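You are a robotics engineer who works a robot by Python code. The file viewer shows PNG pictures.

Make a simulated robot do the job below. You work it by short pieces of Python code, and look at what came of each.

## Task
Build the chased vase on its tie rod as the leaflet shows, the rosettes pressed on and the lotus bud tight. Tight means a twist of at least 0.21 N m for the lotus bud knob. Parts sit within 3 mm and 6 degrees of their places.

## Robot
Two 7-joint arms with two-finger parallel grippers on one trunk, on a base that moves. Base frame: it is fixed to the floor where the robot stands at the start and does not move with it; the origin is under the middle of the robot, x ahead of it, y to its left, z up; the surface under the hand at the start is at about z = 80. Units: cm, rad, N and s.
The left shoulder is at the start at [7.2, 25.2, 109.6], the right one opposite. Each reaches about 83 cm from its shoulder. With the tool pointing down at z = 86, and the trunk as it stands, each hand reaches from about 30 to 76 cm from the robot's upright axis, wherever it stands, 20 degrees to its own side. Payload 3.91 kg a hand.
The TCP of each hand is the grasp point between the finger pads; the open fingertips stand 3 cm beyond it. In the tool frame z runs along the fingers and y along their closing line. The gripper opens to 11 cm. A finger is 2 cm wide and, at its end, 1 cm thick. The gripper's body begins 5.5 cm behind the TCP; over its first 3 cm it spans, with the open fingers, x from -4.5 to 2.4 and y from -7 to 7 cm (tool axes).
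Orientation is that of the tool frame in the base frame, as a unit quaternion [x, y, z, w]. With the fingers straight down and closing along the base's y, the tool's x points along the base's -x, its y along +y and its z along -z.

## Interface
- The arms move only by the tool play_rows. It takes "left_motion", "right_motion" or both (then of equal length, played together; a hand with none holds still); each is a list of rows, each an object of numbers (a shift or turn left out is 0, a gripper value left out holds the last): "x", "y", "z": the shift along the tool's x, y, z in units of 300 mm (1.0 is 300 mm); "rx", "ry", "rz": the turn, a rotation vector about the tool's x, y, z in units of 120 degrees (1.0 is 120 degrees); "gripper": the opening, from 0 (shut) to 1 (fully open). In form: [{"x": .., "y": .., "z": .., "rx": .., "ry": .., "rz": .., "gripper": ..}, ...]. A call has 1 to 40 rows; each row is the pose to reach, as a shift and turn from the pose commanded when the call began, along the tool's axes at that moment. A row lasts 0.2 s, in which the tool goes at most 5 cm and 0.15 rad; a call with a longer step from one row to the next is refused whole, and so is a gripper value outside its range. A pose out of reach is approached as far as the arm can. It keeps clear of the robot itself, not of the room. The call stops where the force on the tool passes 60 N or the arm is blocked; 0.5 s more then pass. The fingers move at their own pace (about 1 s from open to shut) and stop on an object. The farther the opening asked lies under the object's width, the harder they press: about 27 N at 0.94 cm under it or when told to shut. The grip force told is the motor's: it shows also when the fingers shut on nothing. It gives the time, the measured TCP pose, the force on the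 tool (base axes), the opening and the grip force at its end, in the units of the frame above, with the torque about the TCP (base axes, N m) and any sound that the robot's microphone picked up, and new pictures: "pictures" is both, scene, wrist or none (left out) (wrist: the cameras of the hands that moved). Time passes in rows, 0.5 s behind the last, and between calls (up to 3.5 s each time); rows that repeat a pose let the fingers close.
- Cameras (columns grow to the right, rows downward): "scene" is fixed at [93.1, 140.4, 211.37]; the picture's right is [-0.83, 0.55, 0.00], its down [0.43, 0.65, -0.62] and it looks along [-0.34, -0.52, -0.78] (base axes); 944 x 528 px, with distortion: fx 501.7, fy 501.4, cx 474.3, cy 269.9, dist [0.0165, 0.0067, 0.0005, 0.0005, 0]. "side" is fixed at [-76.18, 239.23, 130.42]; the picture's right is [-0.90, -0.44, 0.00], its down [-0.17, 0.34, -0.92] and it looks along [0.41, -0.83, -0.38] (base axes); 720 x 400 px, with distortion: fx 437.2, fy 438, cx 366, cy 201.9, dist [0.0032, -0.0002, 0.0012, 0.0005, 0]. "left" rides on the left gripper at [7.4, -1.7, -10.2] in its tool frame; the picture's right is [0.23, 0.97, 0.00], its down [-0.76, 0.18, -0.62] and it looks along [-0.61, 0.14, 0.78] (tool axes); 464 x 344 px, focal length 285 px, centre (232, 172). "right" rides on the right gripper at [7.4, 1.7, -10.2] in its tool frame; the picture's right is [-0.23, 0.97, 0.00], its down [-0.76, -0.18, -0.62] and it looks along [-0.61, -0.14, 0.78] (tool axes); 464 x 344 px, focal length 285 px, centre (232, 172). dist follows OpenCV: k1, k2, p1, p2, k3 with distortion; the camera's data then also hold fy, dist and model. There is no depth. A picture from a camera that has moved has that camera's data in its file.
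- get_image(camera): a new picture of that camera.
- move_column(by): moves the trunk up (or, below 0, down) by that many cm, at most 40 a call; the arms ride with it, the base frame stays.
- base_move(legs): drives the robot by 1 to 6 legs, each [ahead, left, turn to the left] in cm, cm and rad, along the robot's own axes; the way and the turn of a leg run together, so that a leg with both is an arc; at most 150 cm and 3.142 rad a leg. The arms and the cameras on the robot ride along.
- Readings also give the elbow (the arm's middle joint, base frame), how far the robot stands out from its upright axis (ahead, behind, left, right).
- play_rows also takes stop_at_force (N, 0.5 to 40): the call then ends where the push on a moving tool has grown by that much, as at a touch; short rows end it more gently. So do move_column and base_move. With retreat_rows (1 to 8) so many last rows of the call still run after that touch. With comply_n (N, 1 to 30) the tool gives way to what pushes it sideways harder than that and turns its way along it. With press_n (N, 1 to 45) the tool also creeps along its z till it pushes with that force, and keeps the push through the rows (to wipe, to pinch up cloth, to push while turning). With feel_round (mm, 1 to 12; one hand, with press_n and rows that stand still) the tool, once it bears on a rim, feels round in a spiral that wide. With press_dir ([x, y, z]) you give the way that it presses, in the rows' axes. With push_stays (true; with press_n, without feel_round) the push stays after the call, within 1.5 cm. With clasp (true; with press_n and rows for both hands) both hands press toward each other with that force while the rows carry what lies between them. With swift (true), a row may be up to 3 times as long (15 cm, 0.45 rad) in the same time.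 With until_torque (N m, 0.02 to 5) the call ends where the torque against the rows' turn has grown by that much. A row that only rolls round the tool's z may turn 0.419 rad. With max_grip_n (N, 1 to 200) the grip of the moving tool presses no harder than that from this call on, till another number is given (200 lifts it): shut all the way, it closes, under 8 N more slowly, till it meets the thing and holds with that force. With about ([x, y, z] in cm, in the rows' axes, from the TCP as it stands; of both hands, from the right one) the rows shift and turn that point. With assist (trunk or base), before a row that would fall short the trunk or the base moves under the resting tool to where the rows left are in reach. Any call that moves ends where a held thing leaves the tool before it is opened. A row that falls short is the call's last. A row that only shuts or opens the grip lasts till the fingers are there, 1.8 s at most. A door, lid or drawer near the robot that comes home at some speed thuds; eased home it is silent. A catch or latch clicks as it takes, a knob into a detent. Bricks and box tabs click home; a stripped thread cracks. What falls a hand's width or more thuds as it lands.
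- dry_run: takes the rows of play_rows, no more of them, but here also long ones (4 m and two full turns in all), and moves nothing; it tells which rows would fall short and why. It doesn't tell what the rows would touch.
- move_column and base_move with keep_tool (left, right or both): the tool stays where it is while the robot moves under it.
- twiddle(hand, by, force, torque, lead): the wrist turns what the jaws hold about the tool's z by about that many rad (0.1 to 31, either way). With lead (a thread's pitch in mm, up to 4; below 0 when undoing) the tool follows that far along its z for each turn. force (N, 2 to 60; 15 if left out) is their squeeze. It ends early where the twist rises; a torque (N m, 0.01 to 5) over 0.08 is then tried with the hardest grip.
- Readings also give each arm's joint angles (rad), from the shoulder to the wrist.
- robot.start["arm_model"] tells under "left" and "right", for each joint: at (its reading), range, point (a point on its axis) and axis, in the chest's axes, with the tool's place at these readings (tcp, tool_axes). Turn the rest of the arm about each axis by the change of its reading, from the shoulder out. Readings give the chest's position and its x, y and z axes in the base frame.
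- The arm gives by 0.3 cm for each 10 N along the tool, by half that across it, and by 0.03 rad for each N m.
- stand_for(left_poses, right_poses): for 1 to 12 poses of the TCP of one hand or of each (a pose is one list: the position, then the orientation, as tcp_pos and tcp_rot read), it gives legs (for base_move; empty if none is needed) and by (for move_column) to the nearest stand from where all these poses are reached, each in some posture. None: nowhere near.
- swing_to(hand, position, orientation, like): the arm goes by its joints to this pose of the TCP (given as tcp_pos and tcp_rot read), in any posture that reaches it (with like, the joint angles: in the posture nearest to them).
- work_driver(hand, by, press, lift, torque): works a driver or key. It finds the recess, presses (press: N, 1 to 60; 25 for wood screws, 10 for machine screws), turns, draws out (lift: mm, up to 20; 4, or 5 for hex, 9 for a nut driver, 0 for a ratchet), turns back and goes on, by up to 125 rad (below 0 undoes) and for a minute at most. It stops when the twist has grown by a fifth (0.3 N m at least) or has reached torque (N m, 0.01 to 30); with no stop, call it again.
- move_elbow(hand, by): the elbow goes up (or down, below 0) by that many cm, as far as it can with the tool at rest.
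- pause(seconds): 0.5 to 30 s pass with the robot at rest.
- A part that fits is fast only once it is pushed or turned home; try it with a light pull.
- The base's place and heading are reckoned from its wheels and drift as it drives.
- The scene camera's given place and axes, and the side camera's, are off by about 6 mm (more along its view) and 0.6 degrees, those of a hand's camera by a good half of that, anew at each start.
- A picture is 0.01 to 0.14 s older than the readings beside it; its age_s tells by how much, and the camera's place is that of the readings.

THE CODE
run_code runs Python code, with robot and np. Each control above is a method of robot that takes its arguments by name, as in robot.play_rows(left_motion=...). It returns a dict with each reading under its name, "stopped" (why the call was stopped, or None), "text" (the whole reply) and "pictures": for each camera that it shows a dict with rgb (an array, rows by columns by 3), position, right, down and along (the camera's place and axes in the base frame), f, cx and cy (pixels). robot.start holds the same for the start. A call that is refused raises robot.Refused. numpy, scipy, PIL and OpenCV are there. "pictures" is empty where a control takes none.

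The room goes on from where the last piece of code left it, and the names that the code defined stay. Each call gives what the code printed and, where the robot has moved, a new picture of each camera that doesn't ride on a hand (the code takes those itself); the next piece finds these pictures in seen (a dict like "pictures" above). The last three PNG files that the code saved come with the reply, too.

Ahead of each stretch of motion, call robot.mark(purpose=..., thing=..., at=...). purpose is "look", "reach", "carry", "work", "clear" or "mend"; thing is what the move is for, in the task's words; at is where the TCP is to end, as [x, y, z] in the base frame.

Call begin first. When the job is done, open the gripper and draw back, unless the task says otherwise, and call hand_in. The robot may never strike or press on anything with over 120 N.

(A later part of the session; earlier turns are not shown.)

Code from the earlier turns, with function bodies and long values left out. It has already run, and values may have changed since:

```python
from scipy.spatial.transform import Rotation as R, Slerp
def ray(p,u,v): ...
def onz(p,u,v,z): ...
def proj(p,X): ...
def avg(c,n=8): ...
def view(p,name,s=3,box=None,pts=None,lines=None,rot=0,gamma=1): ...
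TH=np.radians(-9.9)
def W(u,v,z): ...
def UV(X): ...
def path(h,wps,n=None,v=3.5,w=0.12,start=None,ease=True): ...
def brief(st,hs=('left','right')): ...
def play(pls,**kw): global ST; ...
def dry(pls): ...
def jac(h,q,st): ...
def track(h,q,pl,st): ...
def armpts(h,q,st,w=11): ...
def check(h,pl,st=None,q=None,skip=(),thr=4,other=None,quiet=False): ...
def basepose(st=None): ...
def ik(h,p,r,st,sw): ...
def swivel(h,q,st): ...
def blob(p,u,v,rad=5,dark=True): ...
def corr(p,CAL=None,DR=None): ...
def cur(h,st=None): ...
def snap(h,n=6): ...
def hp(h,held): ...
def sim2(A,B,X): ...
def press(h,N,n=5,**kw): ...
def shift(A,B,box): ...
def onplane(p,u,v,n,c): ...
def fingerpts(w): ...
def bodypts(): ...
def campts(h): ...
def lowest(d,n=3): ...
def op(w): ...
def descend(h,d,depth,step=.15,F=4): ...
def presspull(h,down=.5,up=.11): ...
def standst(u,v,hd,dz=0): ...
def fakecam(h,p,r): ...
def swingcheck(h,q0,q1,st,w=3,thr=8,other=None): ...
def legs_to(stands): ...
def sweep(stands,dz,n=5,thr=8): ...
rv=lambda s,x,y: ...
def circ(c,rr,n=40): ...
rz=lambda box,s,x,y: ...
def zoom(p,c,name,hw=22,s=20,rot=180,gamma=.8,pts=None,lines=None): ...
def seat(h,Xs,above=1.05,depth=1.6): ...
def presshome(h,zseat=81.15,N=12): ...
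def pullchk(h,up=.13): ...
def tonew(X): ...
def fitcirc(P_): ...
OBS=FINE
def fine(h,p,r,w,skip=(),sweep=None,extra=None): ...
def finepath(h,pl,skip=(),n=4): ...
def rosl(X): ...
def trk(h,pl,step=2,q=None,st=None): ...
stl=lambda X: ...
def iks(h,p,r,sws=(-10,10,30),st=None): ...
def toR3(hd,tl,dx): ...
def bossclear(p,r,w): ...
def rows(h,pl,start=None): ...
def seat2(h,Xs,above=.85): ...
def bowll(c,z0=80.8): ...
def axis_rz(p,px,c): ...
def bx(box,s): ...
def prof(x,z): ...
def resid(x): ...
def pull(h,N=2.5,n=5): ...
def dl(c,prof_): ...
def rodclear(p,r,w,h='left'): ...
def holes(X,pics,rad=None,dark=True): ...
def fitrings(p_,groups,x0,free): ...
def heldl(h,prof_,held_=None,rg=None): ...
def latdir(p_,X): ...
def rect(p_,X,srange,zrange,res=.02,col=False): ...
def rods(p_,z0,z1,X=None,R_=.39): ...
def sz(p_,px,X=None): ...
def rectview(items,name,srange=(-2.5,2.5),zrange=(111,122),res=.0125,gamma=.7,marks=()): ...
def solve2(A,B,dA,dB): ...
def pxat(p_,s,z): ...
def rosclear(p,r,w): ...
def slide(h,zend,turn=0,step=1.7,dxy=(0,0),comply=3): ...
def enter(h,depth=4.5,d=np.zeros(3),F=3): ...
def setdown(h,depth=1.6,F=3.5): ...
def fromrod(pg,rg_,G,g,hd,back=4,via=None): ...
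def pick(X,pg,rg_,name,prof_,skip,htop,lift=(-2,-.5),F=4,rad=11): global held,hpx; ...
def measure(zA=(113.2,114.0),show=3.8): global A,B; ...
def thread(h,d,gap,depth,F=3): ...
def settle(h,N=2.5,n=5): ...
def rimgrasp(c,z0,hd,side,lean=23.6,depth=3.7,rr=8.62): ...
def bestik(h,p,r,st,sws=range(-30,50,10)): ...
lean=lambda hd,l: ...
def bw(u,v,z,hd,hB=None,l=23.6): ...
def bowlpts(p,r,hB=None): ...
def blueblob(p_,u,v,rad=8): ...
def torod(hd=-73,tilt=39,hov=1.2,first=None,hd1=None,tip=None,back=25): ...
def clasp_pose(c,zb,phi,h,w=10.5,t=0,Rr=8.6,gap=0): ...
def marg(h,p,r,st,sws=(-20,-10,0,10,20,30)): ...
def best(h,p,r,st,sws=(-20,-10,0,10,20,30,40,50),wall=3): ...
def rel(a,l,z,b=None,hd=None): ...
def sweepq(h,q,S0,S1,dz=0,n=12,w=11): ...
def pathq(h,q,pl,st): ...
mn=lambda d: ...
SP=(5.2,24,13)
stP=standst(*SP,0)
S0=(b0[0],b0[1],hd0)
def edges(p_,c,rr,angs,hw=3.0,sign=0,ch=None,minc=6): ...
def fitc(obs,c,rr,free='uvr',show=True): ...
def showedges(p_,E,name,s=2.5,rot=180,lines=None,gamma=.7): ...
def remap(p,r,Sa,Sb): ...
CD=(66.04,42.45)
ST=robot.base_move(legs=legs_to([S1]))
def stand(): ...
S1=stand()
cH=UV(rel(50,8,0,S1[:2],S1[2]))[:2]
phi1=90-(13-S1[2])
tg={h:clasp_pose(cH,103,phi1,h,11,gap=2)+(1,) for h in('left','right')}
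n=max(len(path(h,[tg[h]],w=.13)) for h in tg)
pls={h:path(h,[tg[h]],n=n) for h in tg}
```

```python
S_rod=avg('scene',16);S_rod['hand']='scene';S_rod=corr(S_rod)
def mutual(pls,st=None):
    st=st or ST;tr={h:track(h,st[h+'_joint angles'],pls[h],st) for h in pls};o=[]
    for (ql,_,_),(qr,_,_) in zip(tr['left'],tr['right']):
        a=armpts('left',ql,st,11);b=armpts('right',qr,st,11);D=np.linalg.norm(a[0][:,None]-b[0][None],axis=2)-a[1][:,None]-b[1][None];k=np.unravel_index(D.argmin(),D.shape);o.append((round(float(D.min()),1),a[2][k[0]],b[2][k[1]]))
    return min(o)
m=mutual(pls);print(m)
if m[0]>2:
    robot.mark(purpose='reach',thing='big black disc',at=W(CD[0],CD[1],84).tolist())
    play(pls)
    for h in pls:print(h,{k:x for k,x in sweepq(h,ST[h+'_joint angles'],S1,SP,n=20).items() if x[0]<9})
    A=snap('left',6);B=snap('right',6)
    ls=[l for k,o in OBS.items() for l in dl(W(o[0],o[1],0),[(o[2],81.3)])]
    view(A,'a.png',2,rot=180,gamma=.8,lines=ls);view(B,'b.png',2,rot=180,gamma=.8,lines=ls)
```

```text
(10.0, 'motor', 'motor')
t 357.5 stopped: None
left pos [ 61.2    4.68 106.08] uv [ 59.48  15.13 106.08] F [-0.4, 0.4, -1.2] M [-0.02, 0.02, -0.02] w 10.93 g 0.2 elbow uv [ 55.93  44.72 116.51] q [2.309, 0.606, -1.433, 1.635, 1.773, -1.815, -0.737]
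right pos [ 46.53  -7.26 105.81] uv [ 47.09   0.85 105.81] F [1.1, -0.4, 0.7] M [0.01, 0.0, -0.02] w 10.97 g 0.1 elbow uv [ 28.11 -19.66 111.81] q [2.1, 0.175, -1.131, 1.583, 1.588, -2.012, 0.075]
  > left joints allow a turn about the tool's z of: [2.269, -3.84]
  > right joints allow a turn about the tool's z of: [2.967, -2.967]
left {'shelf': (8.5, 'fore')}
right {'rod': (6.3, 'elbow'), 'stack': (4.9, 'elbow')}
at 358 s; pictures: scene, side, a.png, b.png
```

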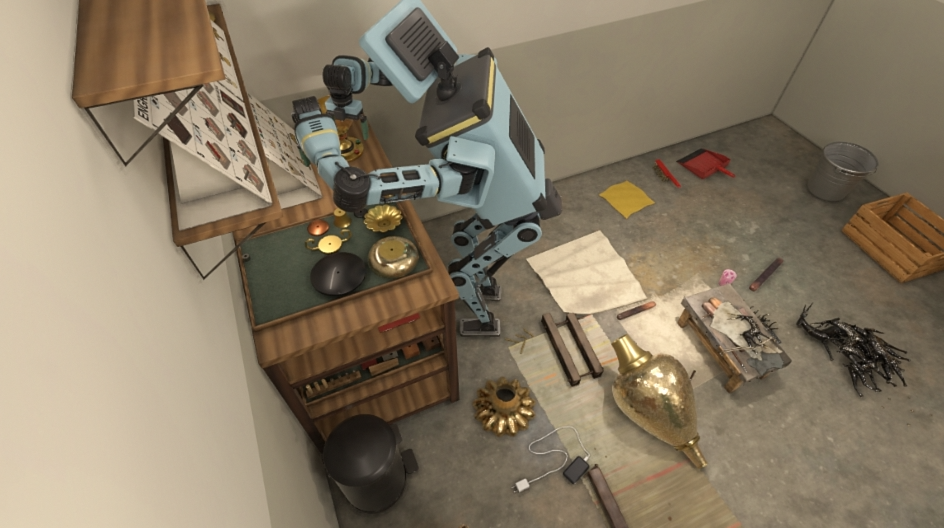

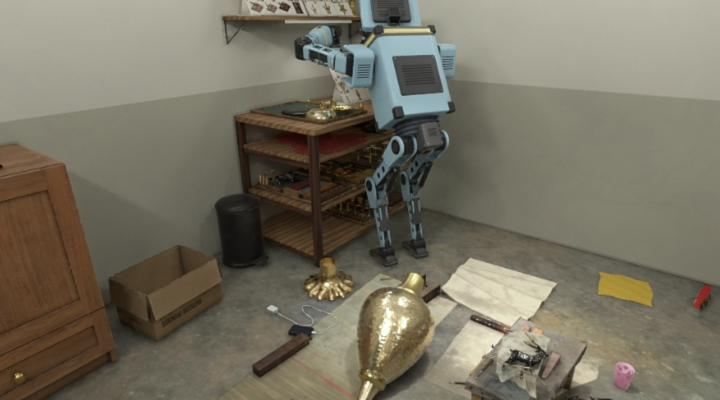

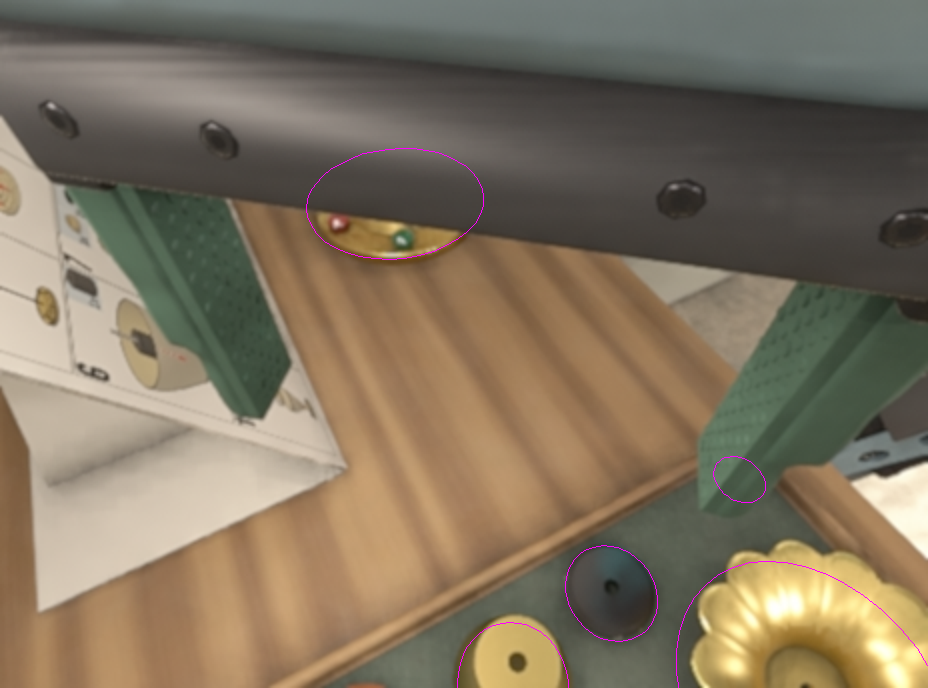

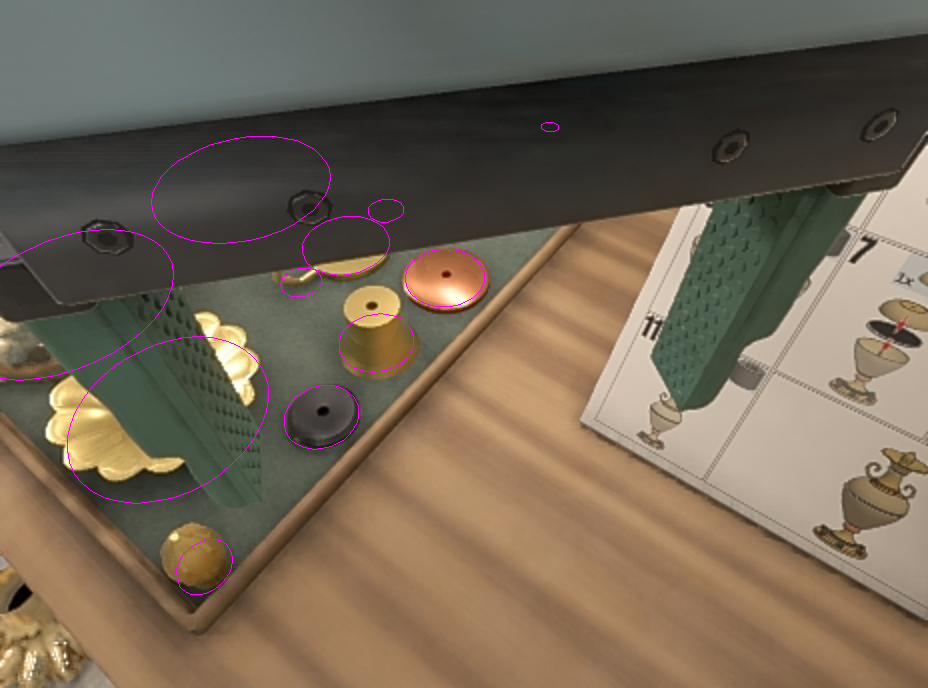

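```python
SQ=(5.0,14,-42)
def simseq(h,sw0,arel=46,verbose=True):
    p,r=cur(h);qs=[q for q in ik(h,p,r,ST,sw0) if q[2]<0 and q[5]<.3]
    if not qs:print(h,sw0,'none');return
    q=qs[0];print(h,'sw0',sw0,'elbz',jac(h,q,ST)[3][3][2].round(1),mn(sweepq(h,q,S1,SP)))
    def step(q,start,tg,st,nm):
        pl=path(h,[t+(1,) for t in tg],start=start);q,c,m,e=pathq(h,q,pl,st);c={k:x for k,x in c.items() if 'finger' not in x[1]}
        print('   ',nm,q.round(2),'sw %.0f m %.2f e %.2f'%(swivel(h,q,st),m,e),mn(c));return q
    a=clasp_pose(CD,80.8,90,h,11);q=step(q,remap(p,r,S1,SP),[a],stP,'pick')
    cM=UV(rel(arel+2,3,0,SP[:2],SP[2]))[:2];b=clasp_pose(cM,102,90,h,11)
    q=step(q,a,[clasp_pose(CD,88,90,h,11),b],stP,'lift')
    st2=standst(*SP,15);c=clasp_pose(cM,117,90,h,11);q=step(q,c,[c],st2,'col')
    print('    sweep',mn(sweepq(h,q,SP,SQ,15)))
    st3=standst(*SQ,15);d=clasp_pose((48.1,-22.15),117.2,38,h,11);q=step(q,remap(*c,SP,SQ),[d],st3,'over')
    q=step(q,d,[clasp_pose((48.1,-22.15),100.2,38,h,11)],st3,'down')
for h in('right','left'):
    print(swivel(h,ST[h+'_joint angles'],ST))
    for sw0 in ((-14,5,20) if h=='right' else (-3,15)):simseq(h,sw0)
```

```text
-18.592106315597643
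right sw0 -14 elbz 113.2 ('rod', (6.0, 'elbow'))
    pick [ 1.89  0.08 -1.41  0.97  1.33 -1.57 -0.46] sw -12 m 0.13 e 0.01 ('leaflet', (9.4, 'fore'))
    lift [ 2.13  0.29 -1.18  1.7   1.66 -1.96  0.1 ] sw -15 m 0.04 e 0.01 ('leaflet', (9.7, 'fore'))
    col [ 1.89  0.27 -1.29  1.52  1.66 -1.88 -0.07] sw -10 m 0.13 e 0.01 ('shelf', (14.7, 'rail'))
    sweep ('rod', (4.4, 'finger'))
    over [ 1.92  0.16 -1.33  1.08  1.57 -1.86 -0.45] sw -9 m 0.14 e 0.02 ('wall', (6.0, 'elbow'))
    down [ 1.66  0.21 -1.45  1.19  1.42 -1.61 -0.42] sw -8 m 0.25 e 0.02 ('rod', (2.5, 'motor'))
right sw0 5 elbz 119.7 ('rod', (6.5, 'elbow'))
    pick [ 2.03  0.08 -1.69  0.98  1.59 -1.43 -0.45] sw 5 m 0.36 e 0.02 ('neck', (10.0, 'cam'))
    lift [ 2.38  0.34 -1.49  1.7   1.86 -1.71  0.05] sw 4 m 0.30 e 0.01 ('shelf', (10.6, 'wrist'))
    col [ 2.12  0.3  -1.6   1.52  1.88 -1.65 -0.12] sw 9 m 0.36 e 0.02 ('shelf', (14.7, 'rail'))
    sweep ('rod', (4.4, 'finger'))
    over [ 2.08  0.17 -1.63  1.08  1.83 -1.7  -0.47] sw 8 m 0.31 e 0.02 ('wall', (6.5, 'elbow'))
    down [ 1.83  0.2  -1.75  1.19  1.67 -1.43 -0.42] sw 9 m 0.42 e 0.02 ('rod', (2.5, 'motor'))
right sw0 20 elbz 124.7 ('rod', (9.5, 'elbow'))
    pick [ 2.14  0.06 -1.92  0.98  1.8  -1.31 -0.46] sw 19 m 0.46 e 0.02 ('neck', (10.0, 'cam'))
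    lift [ 2.58  0.34 -1.73  1.7   2.02 -1.52 -0.03] sw 19 m 0.39 e 0.01 ('shelf', (10.5, 'fore'))
    col [ 2.29  0.27 -1.84  1.52  2.06 -1.49 -0.19] sw 24 m 0.52 e 0.00 ('rod', (25.6, 'elbow'))
    sweep ('rod', (4.4, 'finger'))
    over [ 2.2   0.15 -1.85  1.08  2.03 -1.58 -0.52] sw 22 m 0.43 e 0.02 ('wall', (8.2, 'elbow'))
    down [ 1.96  0.17 -1.98  1.19  1.88 -1.29 -0.45] sw 23 m 0.56 e 0.02 ('rod', (2.5, 'motor'))
-3.452651286188915
left sw0 -3 elbz 117.0 ('shelf', (8.5, 'fore'))
    pick [ 1.99  0.22 -1.6   0.92  1.52 -1.47 -1.09] sw 0 m 0.28 e 0.02 ('shelf', (15.0, 'wrist'))
    lift [ 2.31  0.47 -1.42  1.68  1.79 -1.79 -0.56] sw -2 m 0.22 e 0.01 ('shelf', (10.6, 'wrist'))
    col [ 2.05  0.41 -1.54  1.47  1.8  -1.73 -0.72] sw 3 m 0.28 e 0.00 ('leaflet', (38.4, 'motor'))
    sweep ('rod', (6.4, 'finger'))
    over [ 2.04  0.21 -1.57  1.    1.75 -1.74 -0.94] sw 4 m 0.26 e 0.03 ('shelf', (12.2, 'cam'))
    down [ 1.79  0.25 -1.67  1.11  1.62 -1.48 -0.89] sw 5 m 0.38 e 0.02 ('rod', (2.8, 'motor'))
left sw0 15 elbz 123.3 ('shelf', (8.4, 'fore'))
    pick [ 2.13  0.19 -1.92  0.93  1.81 -1.32 -1.1 ] sw 19 m 0.48 e 0.02 ('shelf', (15.0, 'wrist'))
    lift [ 2.58  0.46 -1.78  1.68  2.   -1.54 -0.64] sw 17 m 0.39 e 0.01 ('shelf', (10.6, 'wrist'))
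    col [ 2.28  0.38 -1.89  1.47  2.04 -1.51 -0.8 ] sw 22 m 0.50 e 0.00 ('leaflet', (38.4, 'motor'))
    sweep ('rod', (6.4, 'finger'))
    over [ 2.19  0.18 -1.9   1.    2.03 -1.59 -0.99] sw 23 m 0.42 e 0.03 ('shelf', (12.2, 'cam'))
    down [ 1.96  0.21 -2.    1.11  1.9  -1.3  -0.92] sw 24 m 0.55 e 0.02 ('rod', (2.8, 'motor'))
at 358 s; pictures: none, as the robot has not moved
```

```python
robot.mark(purpose='reach',thing='big black disc',at=W(CD[0],CD[1],84).tolist())
ST=robot.move_elbow(hand='right',by=8);brief(ST,['right'])
SP=(5.2,24.6,13)
c=sweepq('right',ST['right_joint angles'],S1,SP,n=20);print(mn(c))
if mn(c)[1][0]>5:
    ST=robot.base_move(legs=legs_to([SP]));brief(ST,['left','right']);SP=stand();print(SP)
    A=snap('left',8);B=snap('right',8)
    ls=[l for k,o in OBS.items() for l in dl(W(o[0],o[1],0),[(o[2],81.3)])]
    view(A,'a.png',2,rot=180,gamma=.8,lines=ls);view(B,'b.png',2,rot=180,gamma=.8,lines=ls)
```

```text
t 358.8 stopped: None
right pos [ 46.53  -7.28 105.85] uv [ 47.09   0.83 105.85] F [0.3, 0.3, 0.3] M [-0.02, -0.01, -0.01] w 10.97 g 0.0 elbow uv [ 25.39 -21.31 120.08] q [2.41, 0.248, -1.517, 1.58, 1.881, -1.696, 0.021]
('rod', (7.0, 'elbow'))
t 361.1 stopped: None
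left pos [ 60.76  42.74 105.86] uv [ 52.51  52.55 105.86] F [-0.2, -0.4, 0.4] M [-0.01, -0.01, 0.0] w 10.93 g 0.1 elbow uv [ 30.57  73.02 116.49] q [2.318, 0.604, -1.431, 1.634, 1.778, -1.82, -0.735]
right pos [ 57.09  24.11 105.87] uv [ 52.09  33.57 105.87] F [0.1, -0.3, 0.4] M [0.03, 0.03, -0.02] w 10.97 g 0.1 elbow uv [ 49.53   3.16 119.93] q [2.409, 0.248, -1.517, 1.58, 1.88, -1.696, 0.021]
(np.float64(5.156637322257661), np.float64(24.196883921833805), 12.822084755167198)
at 361 s; pictures: scene, side, a.png, b.png
```

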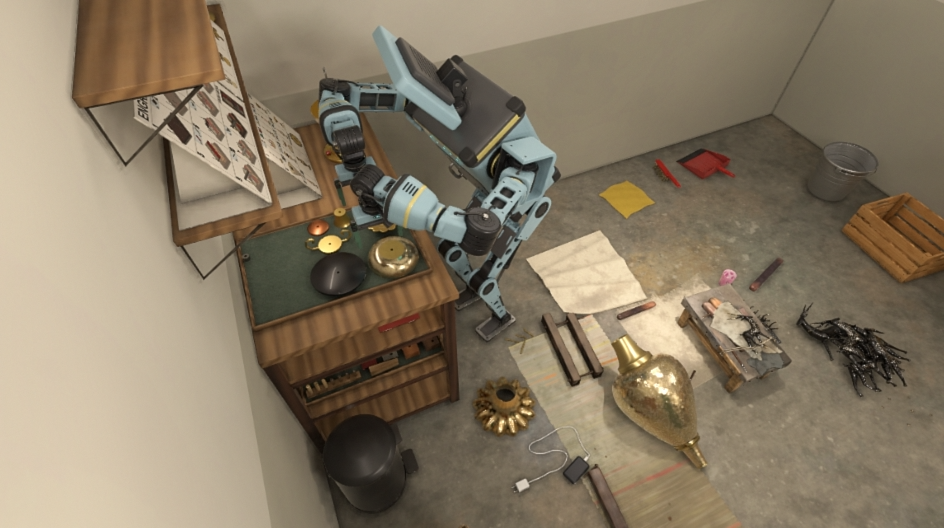

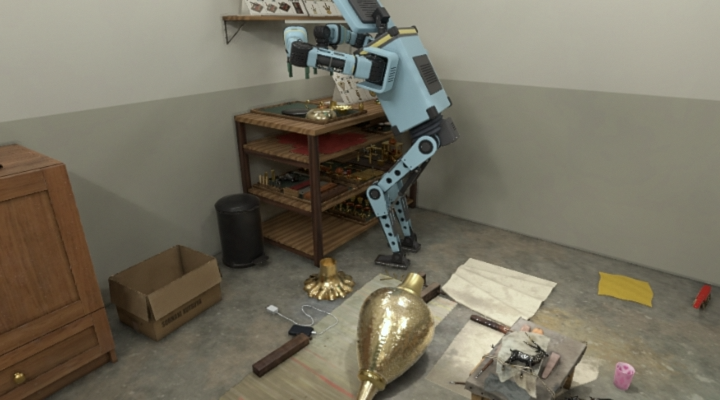

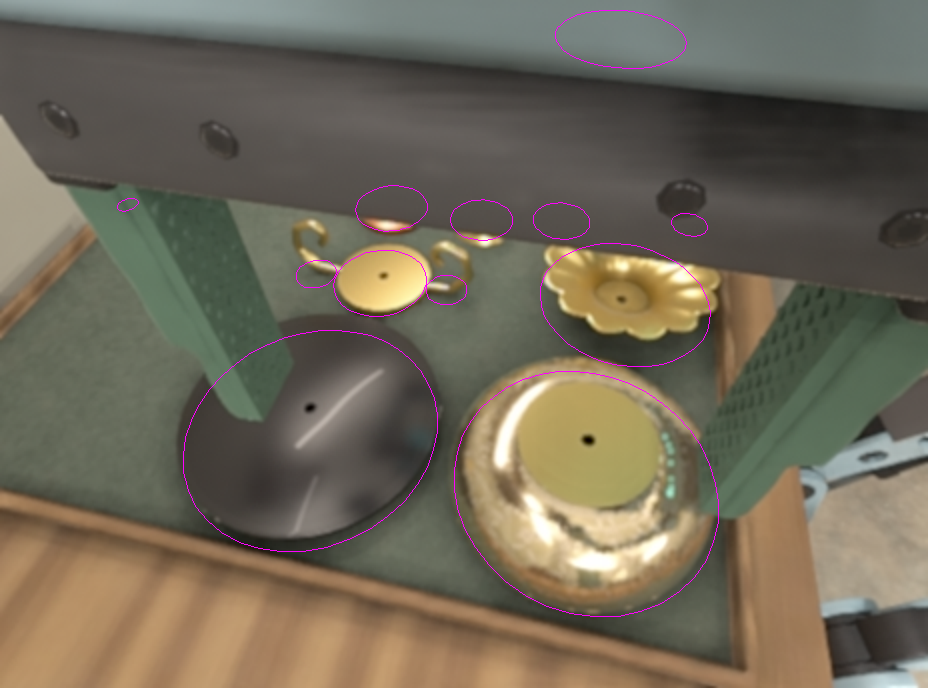

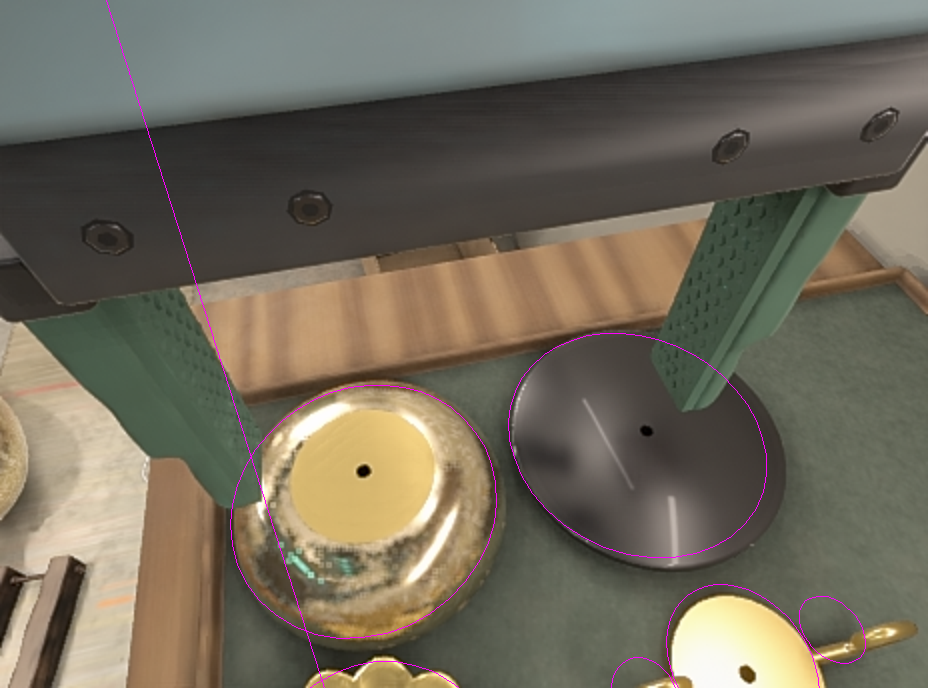

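```python
def tri2(obs):
    A_=np.zeros((3,3));b_=np.zeros(3)
    for p_,px in obs:
        o,d=ray(p_,*px);M=np.eye(3)-np.outer(d,d);A_+=M;b_+=M@o
    P=np.linalg.solve(A_,b_);print('tri',UV(P),[np.round(proj(p_,P)[0]-px,1).tolist() for p_,px in obs],[UV(onz(p_,*px,P[2]))[:2].round(2).tolist() for p_,px in obs]);return P
f180=lambda x,y,s=2:(464-x/s-.5,344-y/s-.5)
Pd=tri2([(A,blob(A,*f180(310,408),rad=5)),(B,blob(B,*f180(647,431),rad=5))])
Pm=tri2([(A,blob(A,*f180(588,440),rad=5)),(B,blob(B,*f180(363,471),rad=5))])
Ph=tri2([(A,blob(A,*f180(383,275),rad=5)),(B,blob(B,*f180(747,674),rad=6))])
cd=Pd.copy();cd[2]=81.4
view(A,'a.png',6,box=(464-230,344-290,464-80,344-145),rot=180,gamma=.55,lines=dl(cd*[1,1,0],[(8.9,80.8),(8.9,81.5)]))
view(B,'b.png',6,box=(464-400,344-295,464-245,344-155),rot=180,gamma=.55,lines=dl(cd*[1,1,0],[(8.9,80.8),(8.9,81.5)]))
A_top=A;B_top=B
```

```text
tri [66.29 41.69 82.39] [[0.1, 0.0], [0.1, -0.0]] [[66.28, 41.69], [66.3, 41.69]]
tri [47.76 41.92 85.24] [[0.1, 0.0], [0.1, -0.0]] [[47.74, 41.92], [47.78, 41.92]]
tri [65.63 27.38 81.37] [[0.1, 0.1], [0.2, -0.1]] [[65.61, 27.39], [65.66, 27.38]]
at 361 s; pictures: a.png, b.png
```

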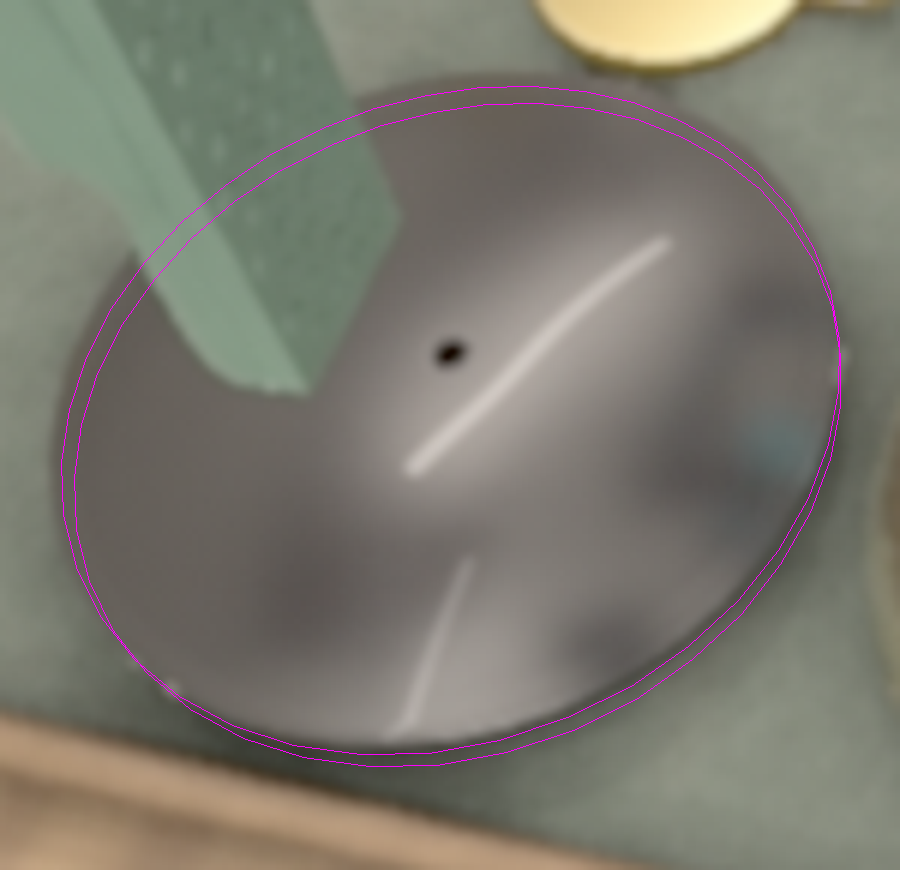

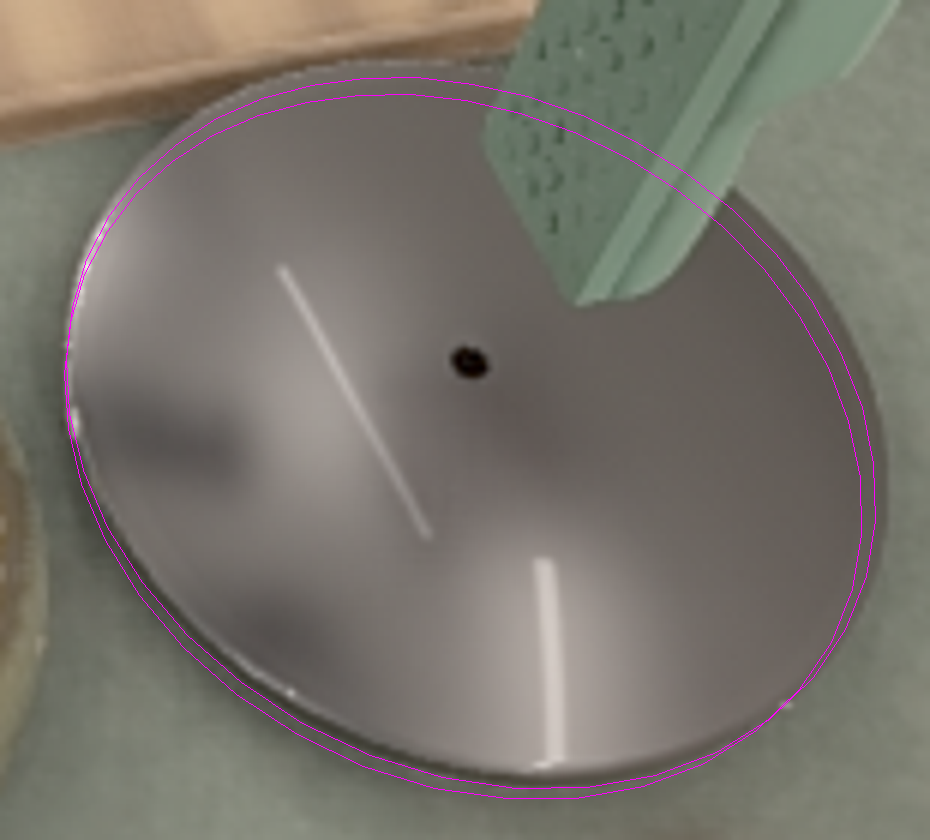

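```python
c0=Pd.copy();c0[2]=82.0
angA=[a for a in range(-180,180,5) if not (-85<a<-25)];angB=[a for a in range(-180,180,5) if not (25<a<80)]
EA=edges(A,c0,8.9,angA,hw=3,sign=1,ch=[-1,2,-1],minc=1.5);EB=edges(B,c0,8.9,angB,hw=3,sign=1,ch=[-1,2,-1],minc=1.5)
fitc([(A,EA),(B,EB)],c0,8.9,'uvzr')
farA=[e for e in EA if np.cos(np.radians(e[0]+42))>.2];farB=[e for e in EB if np.cos(np.radians(e[0]-43))>.2]
c1,r1=fitc([(A,farA),(B,farB)],c0,8.9,'zr')
nA=[e for e in EA if np.cos(np.radians(e[0]+42))<-.4];nB=[e for e in EB if np.cos(np.radians(e[0]-43))<-.4]
fitc([(A,nA),(B,nB)],c0,8.9,'zr')
view(B,'a.png',9,box=(464-400,344-295,464-245,344-200),rot=180,gamma=.5)
view(A,'b.png',9,box=(464-230,344-290,464-80,344-200),rot=180,gamma=.5)
S=avg('scene',16);S['hand']='scene';S=corr(S);view(S,'c.png',10,box=(300,228,425,305),gamma=.6)
```

```text
{'u': 66.266, 'v': 41.726, 'z': 82.1, 'r': 8.936} n 106 med 0.19 p90 0.68
{'u': 66.293, 'v': 41.69, 'z': 82.146, 'r': 8.897} n 29 med 0.11 p90 0.26
{'u': 66.293, 'v': 41.69, 'z': 81.912, 'r': 8.902} n 49 med 0.44 p90 0.89
at 361 s; pictures: a.png, b.png, c.png
```

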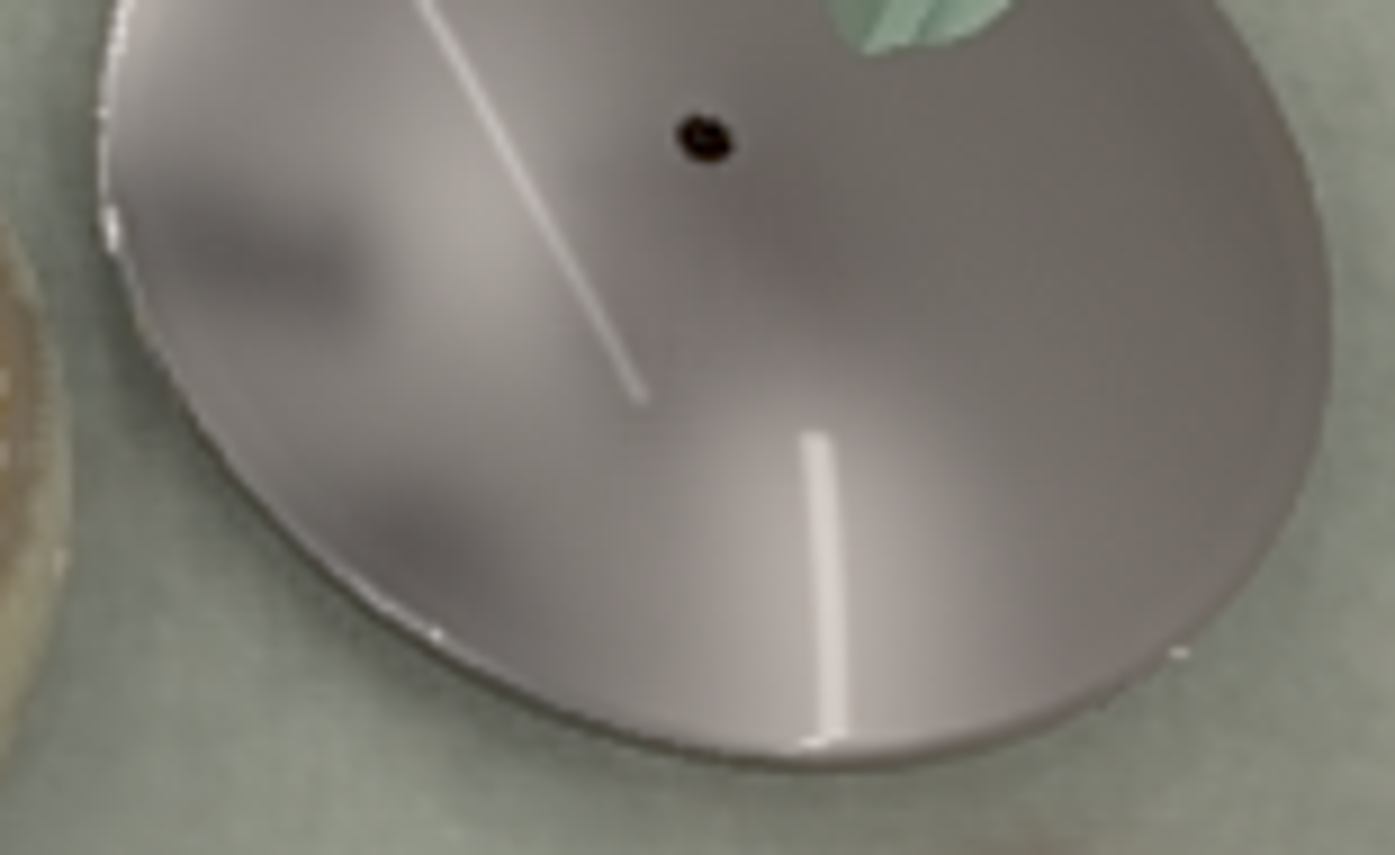

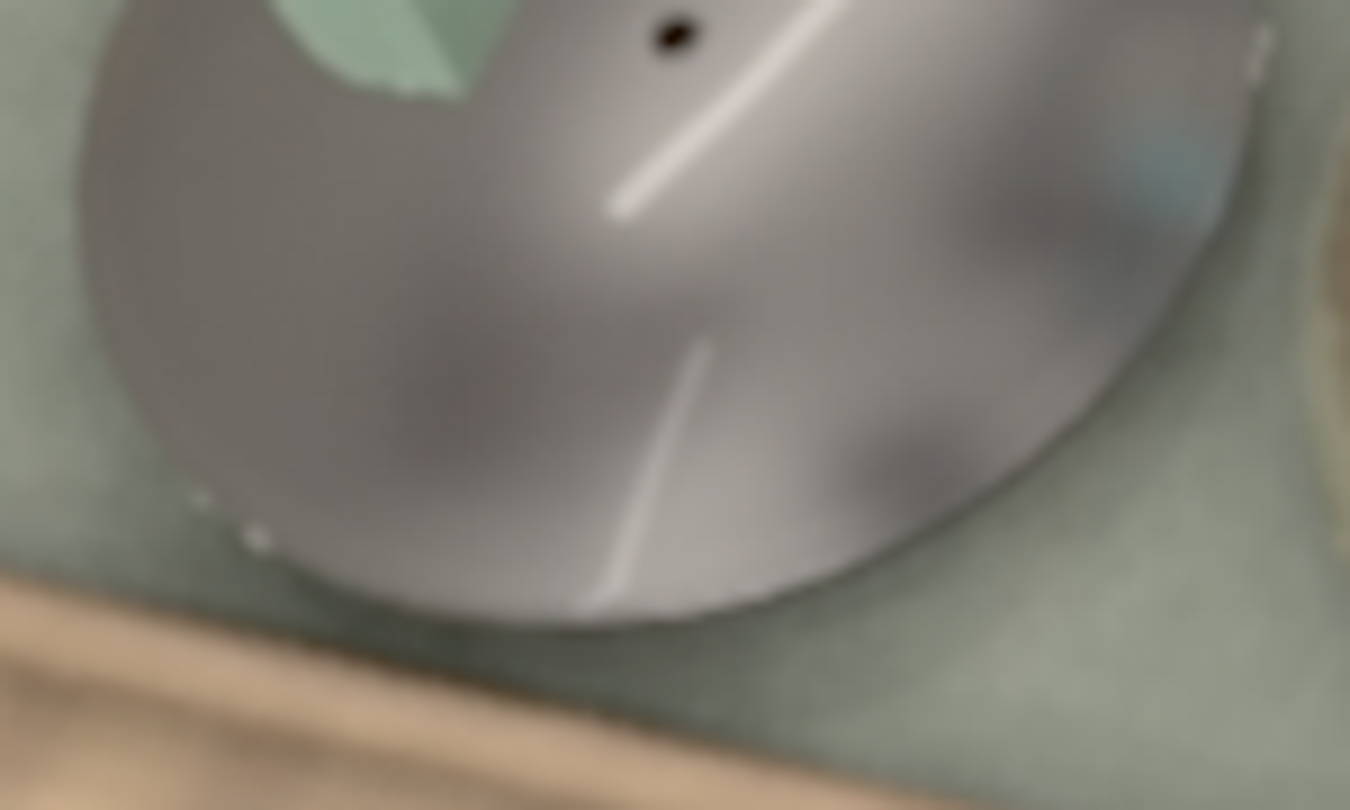

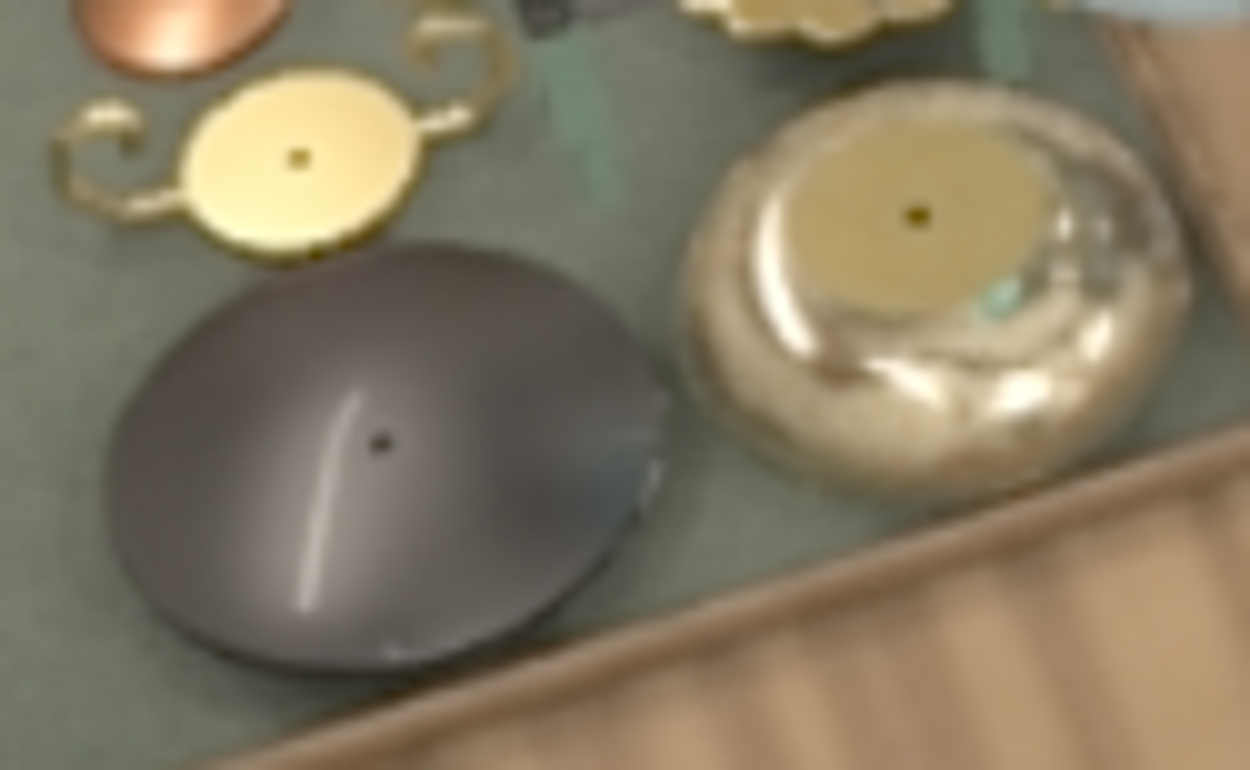

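```python
ls=[np.array([W(u,v,z) for u in np.linspace(40,85,12)]) for v,z in [(51.15,80.8),(51.15,81.75)]]
view(B,'a.png',6,box=(464-400,344-230,464-150,344-120),rot=180,gamma=.6,lines=ls)
view(A,'b.png',5,box=(464-330,344-335,464-30,344-220),rot=180,gamma=.6,lines=ls)
```

```text
at 361 s; pictures: a.png, b.png
```

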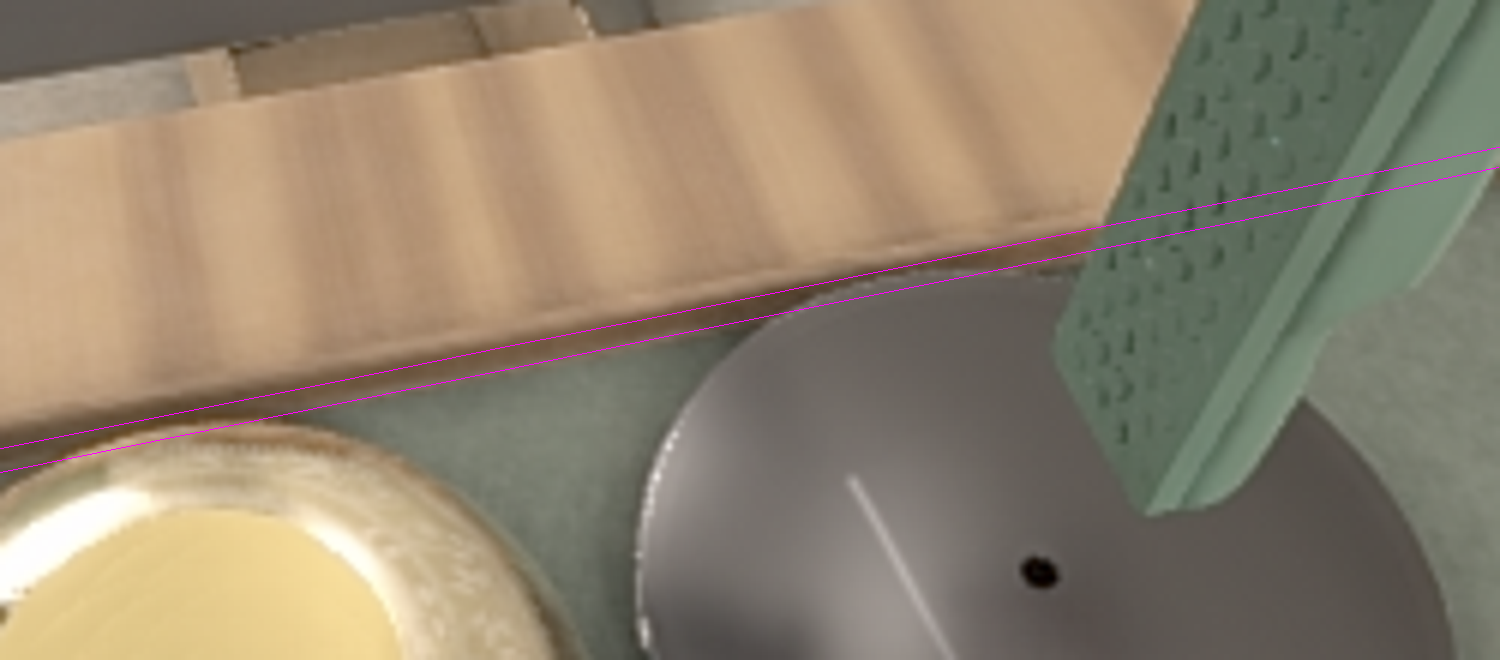

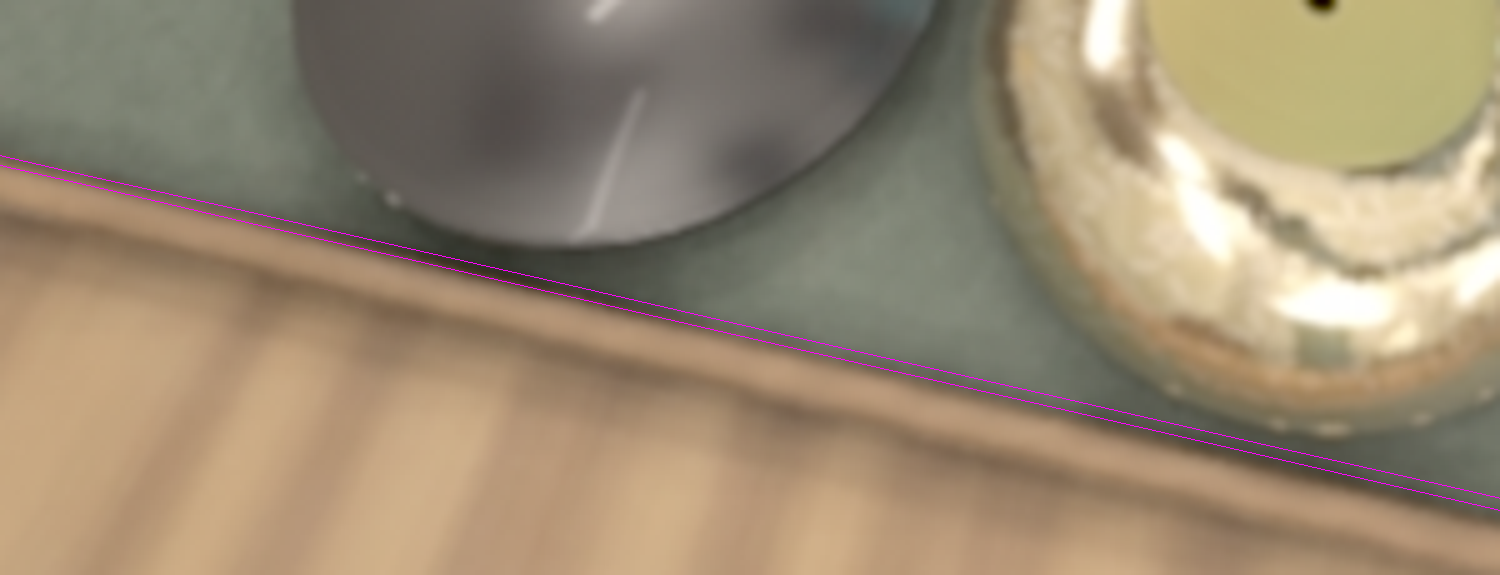

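```python
CD=tuple(UV(Pd)[:2]);TL=12;PH=89.3
def cp(c,zb,h,gap=0,phi=None,Rr=8.9,t=None): return clasp_pose(c,zb,PH if phi is None else phi,h,10.95,TL if t is None else t,Rr,gap)
tg={h:[cp((CD[0]-1.8,CD[1]),89.5,h,.6)+(1,),cp(CD,83.3,h,.3)+(1,)] for h in('left','right')}
n=max(len(path(h,tg[h],v=3.2)) for h in tg);pls={h:path(h,tg[h],n=n) for h in tg}
for h in tg:check(h,pls[h],thr=5);finepath(h,pls[h])
fin={h:pls[h]+[cp(CD,80.9,h,.25)+(1,)] for h in tg};t=dry(fin);print(t,mutual(pls))
if t.startswith('every'):
    robot.mark(purpose='reach',thing='big black disc',at=cp(CD,80.9,'left')[0].tolist())
    play(pls);A=snap('left',8);B=snap('right',8)
    for h in tg:print(h,UV(cur(h)[0]),UV(tg[h][-1][0]),np.degrees((cur(h)[1]*tg[h][-1][1].inv()).as_rotvec()).round(2))
    ls=dl(W(*CD,0),[(8.9,82.1),(.44,82.39)])+[np.array([W(u,51.15-(u-66)*.012,z) for u in np.linspace(55,78,12)]) for z in (80.8,81.75)]
    view(A,'a.png',2.5,rot=180,gamma=.6,lines=ls);view(B,'b.png',2.5,rot=180,gamma=.6,lines=ls)
```

```text
left n 10 err 0.02 0.000 q [ 1.98  0.28 -1.49  0.92  1.65 -1.46 -1.18] margin 0.20 j6 dq 0.10 elb [ 37.  64. 106.] {'table': (3.9, 'finger', 9), 'bigblk': (3.2, 'finger', 9)}
[('bigblk', (1.08, 9)), ('trayrim', (1.55, 9)), ('dome', (6.01, 9)), ('handle', (17.79, 9))]
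right n 10 err 0.01 0.000 q [ 2.03  0.3  -1.62  1.23  1.62 -1.3  -0.42] margin 0.33 j6 dq 0.07 elb [ 51.   2. 108.] {'table': (3.9, 'finger', 9), 'bigblk': (3.8, 'finger', 9), 'h1': (2.5, 'finger', 9), 'h2': (2.1, 'finger', 9)}
[('bigblk', (1.51, 9)), ('h2', (2.0, 9)), ('h1', (2.52, 9)), ('handle', (3.44, 9))]
every row is in reach (10.1, 'motor', 'motor')
t 363.7 stopped: None
left pos [74.02 38.37 86.55] uv [66.32 50.52 86.55] F [1.0, 0.1, 0.0] M [0.0, 0.02, 0.02] w 10.93 g 0.0 elbow uv [ 37.05  63.86 105.82] q [1.962, 0.276, -1.456, 0.913, 1.613, -1.478, -1.185]
right pos [70.65 21.01 86.43] uv [65.99 32.84 86.43] F [0.4, 0.2, -0.2] M [0.0, 0.01, 0.04] w 10.97 g 0.0 elbow uv [ 51.04   2.18 107.33] q [2.018, 0.293, -1.597, 1.227, 1.604, -1.311, -0.412]
  > left joints allow a turn about the tool's z of: [1.745, -4.189]
  > right joints allow a turn about the tool's z of: [3.491, -2.443]
left [66.31 50.49 86.53] [66.4  50.54 86.41] [ 0.22 -0.06 -0.12]
right [65.96 32.91 86.4 ] [66.18 32.84 86.41] [-0.14  0.1  -0.19]
at 364 s; pictures: scene, side, a.png, b.png
```

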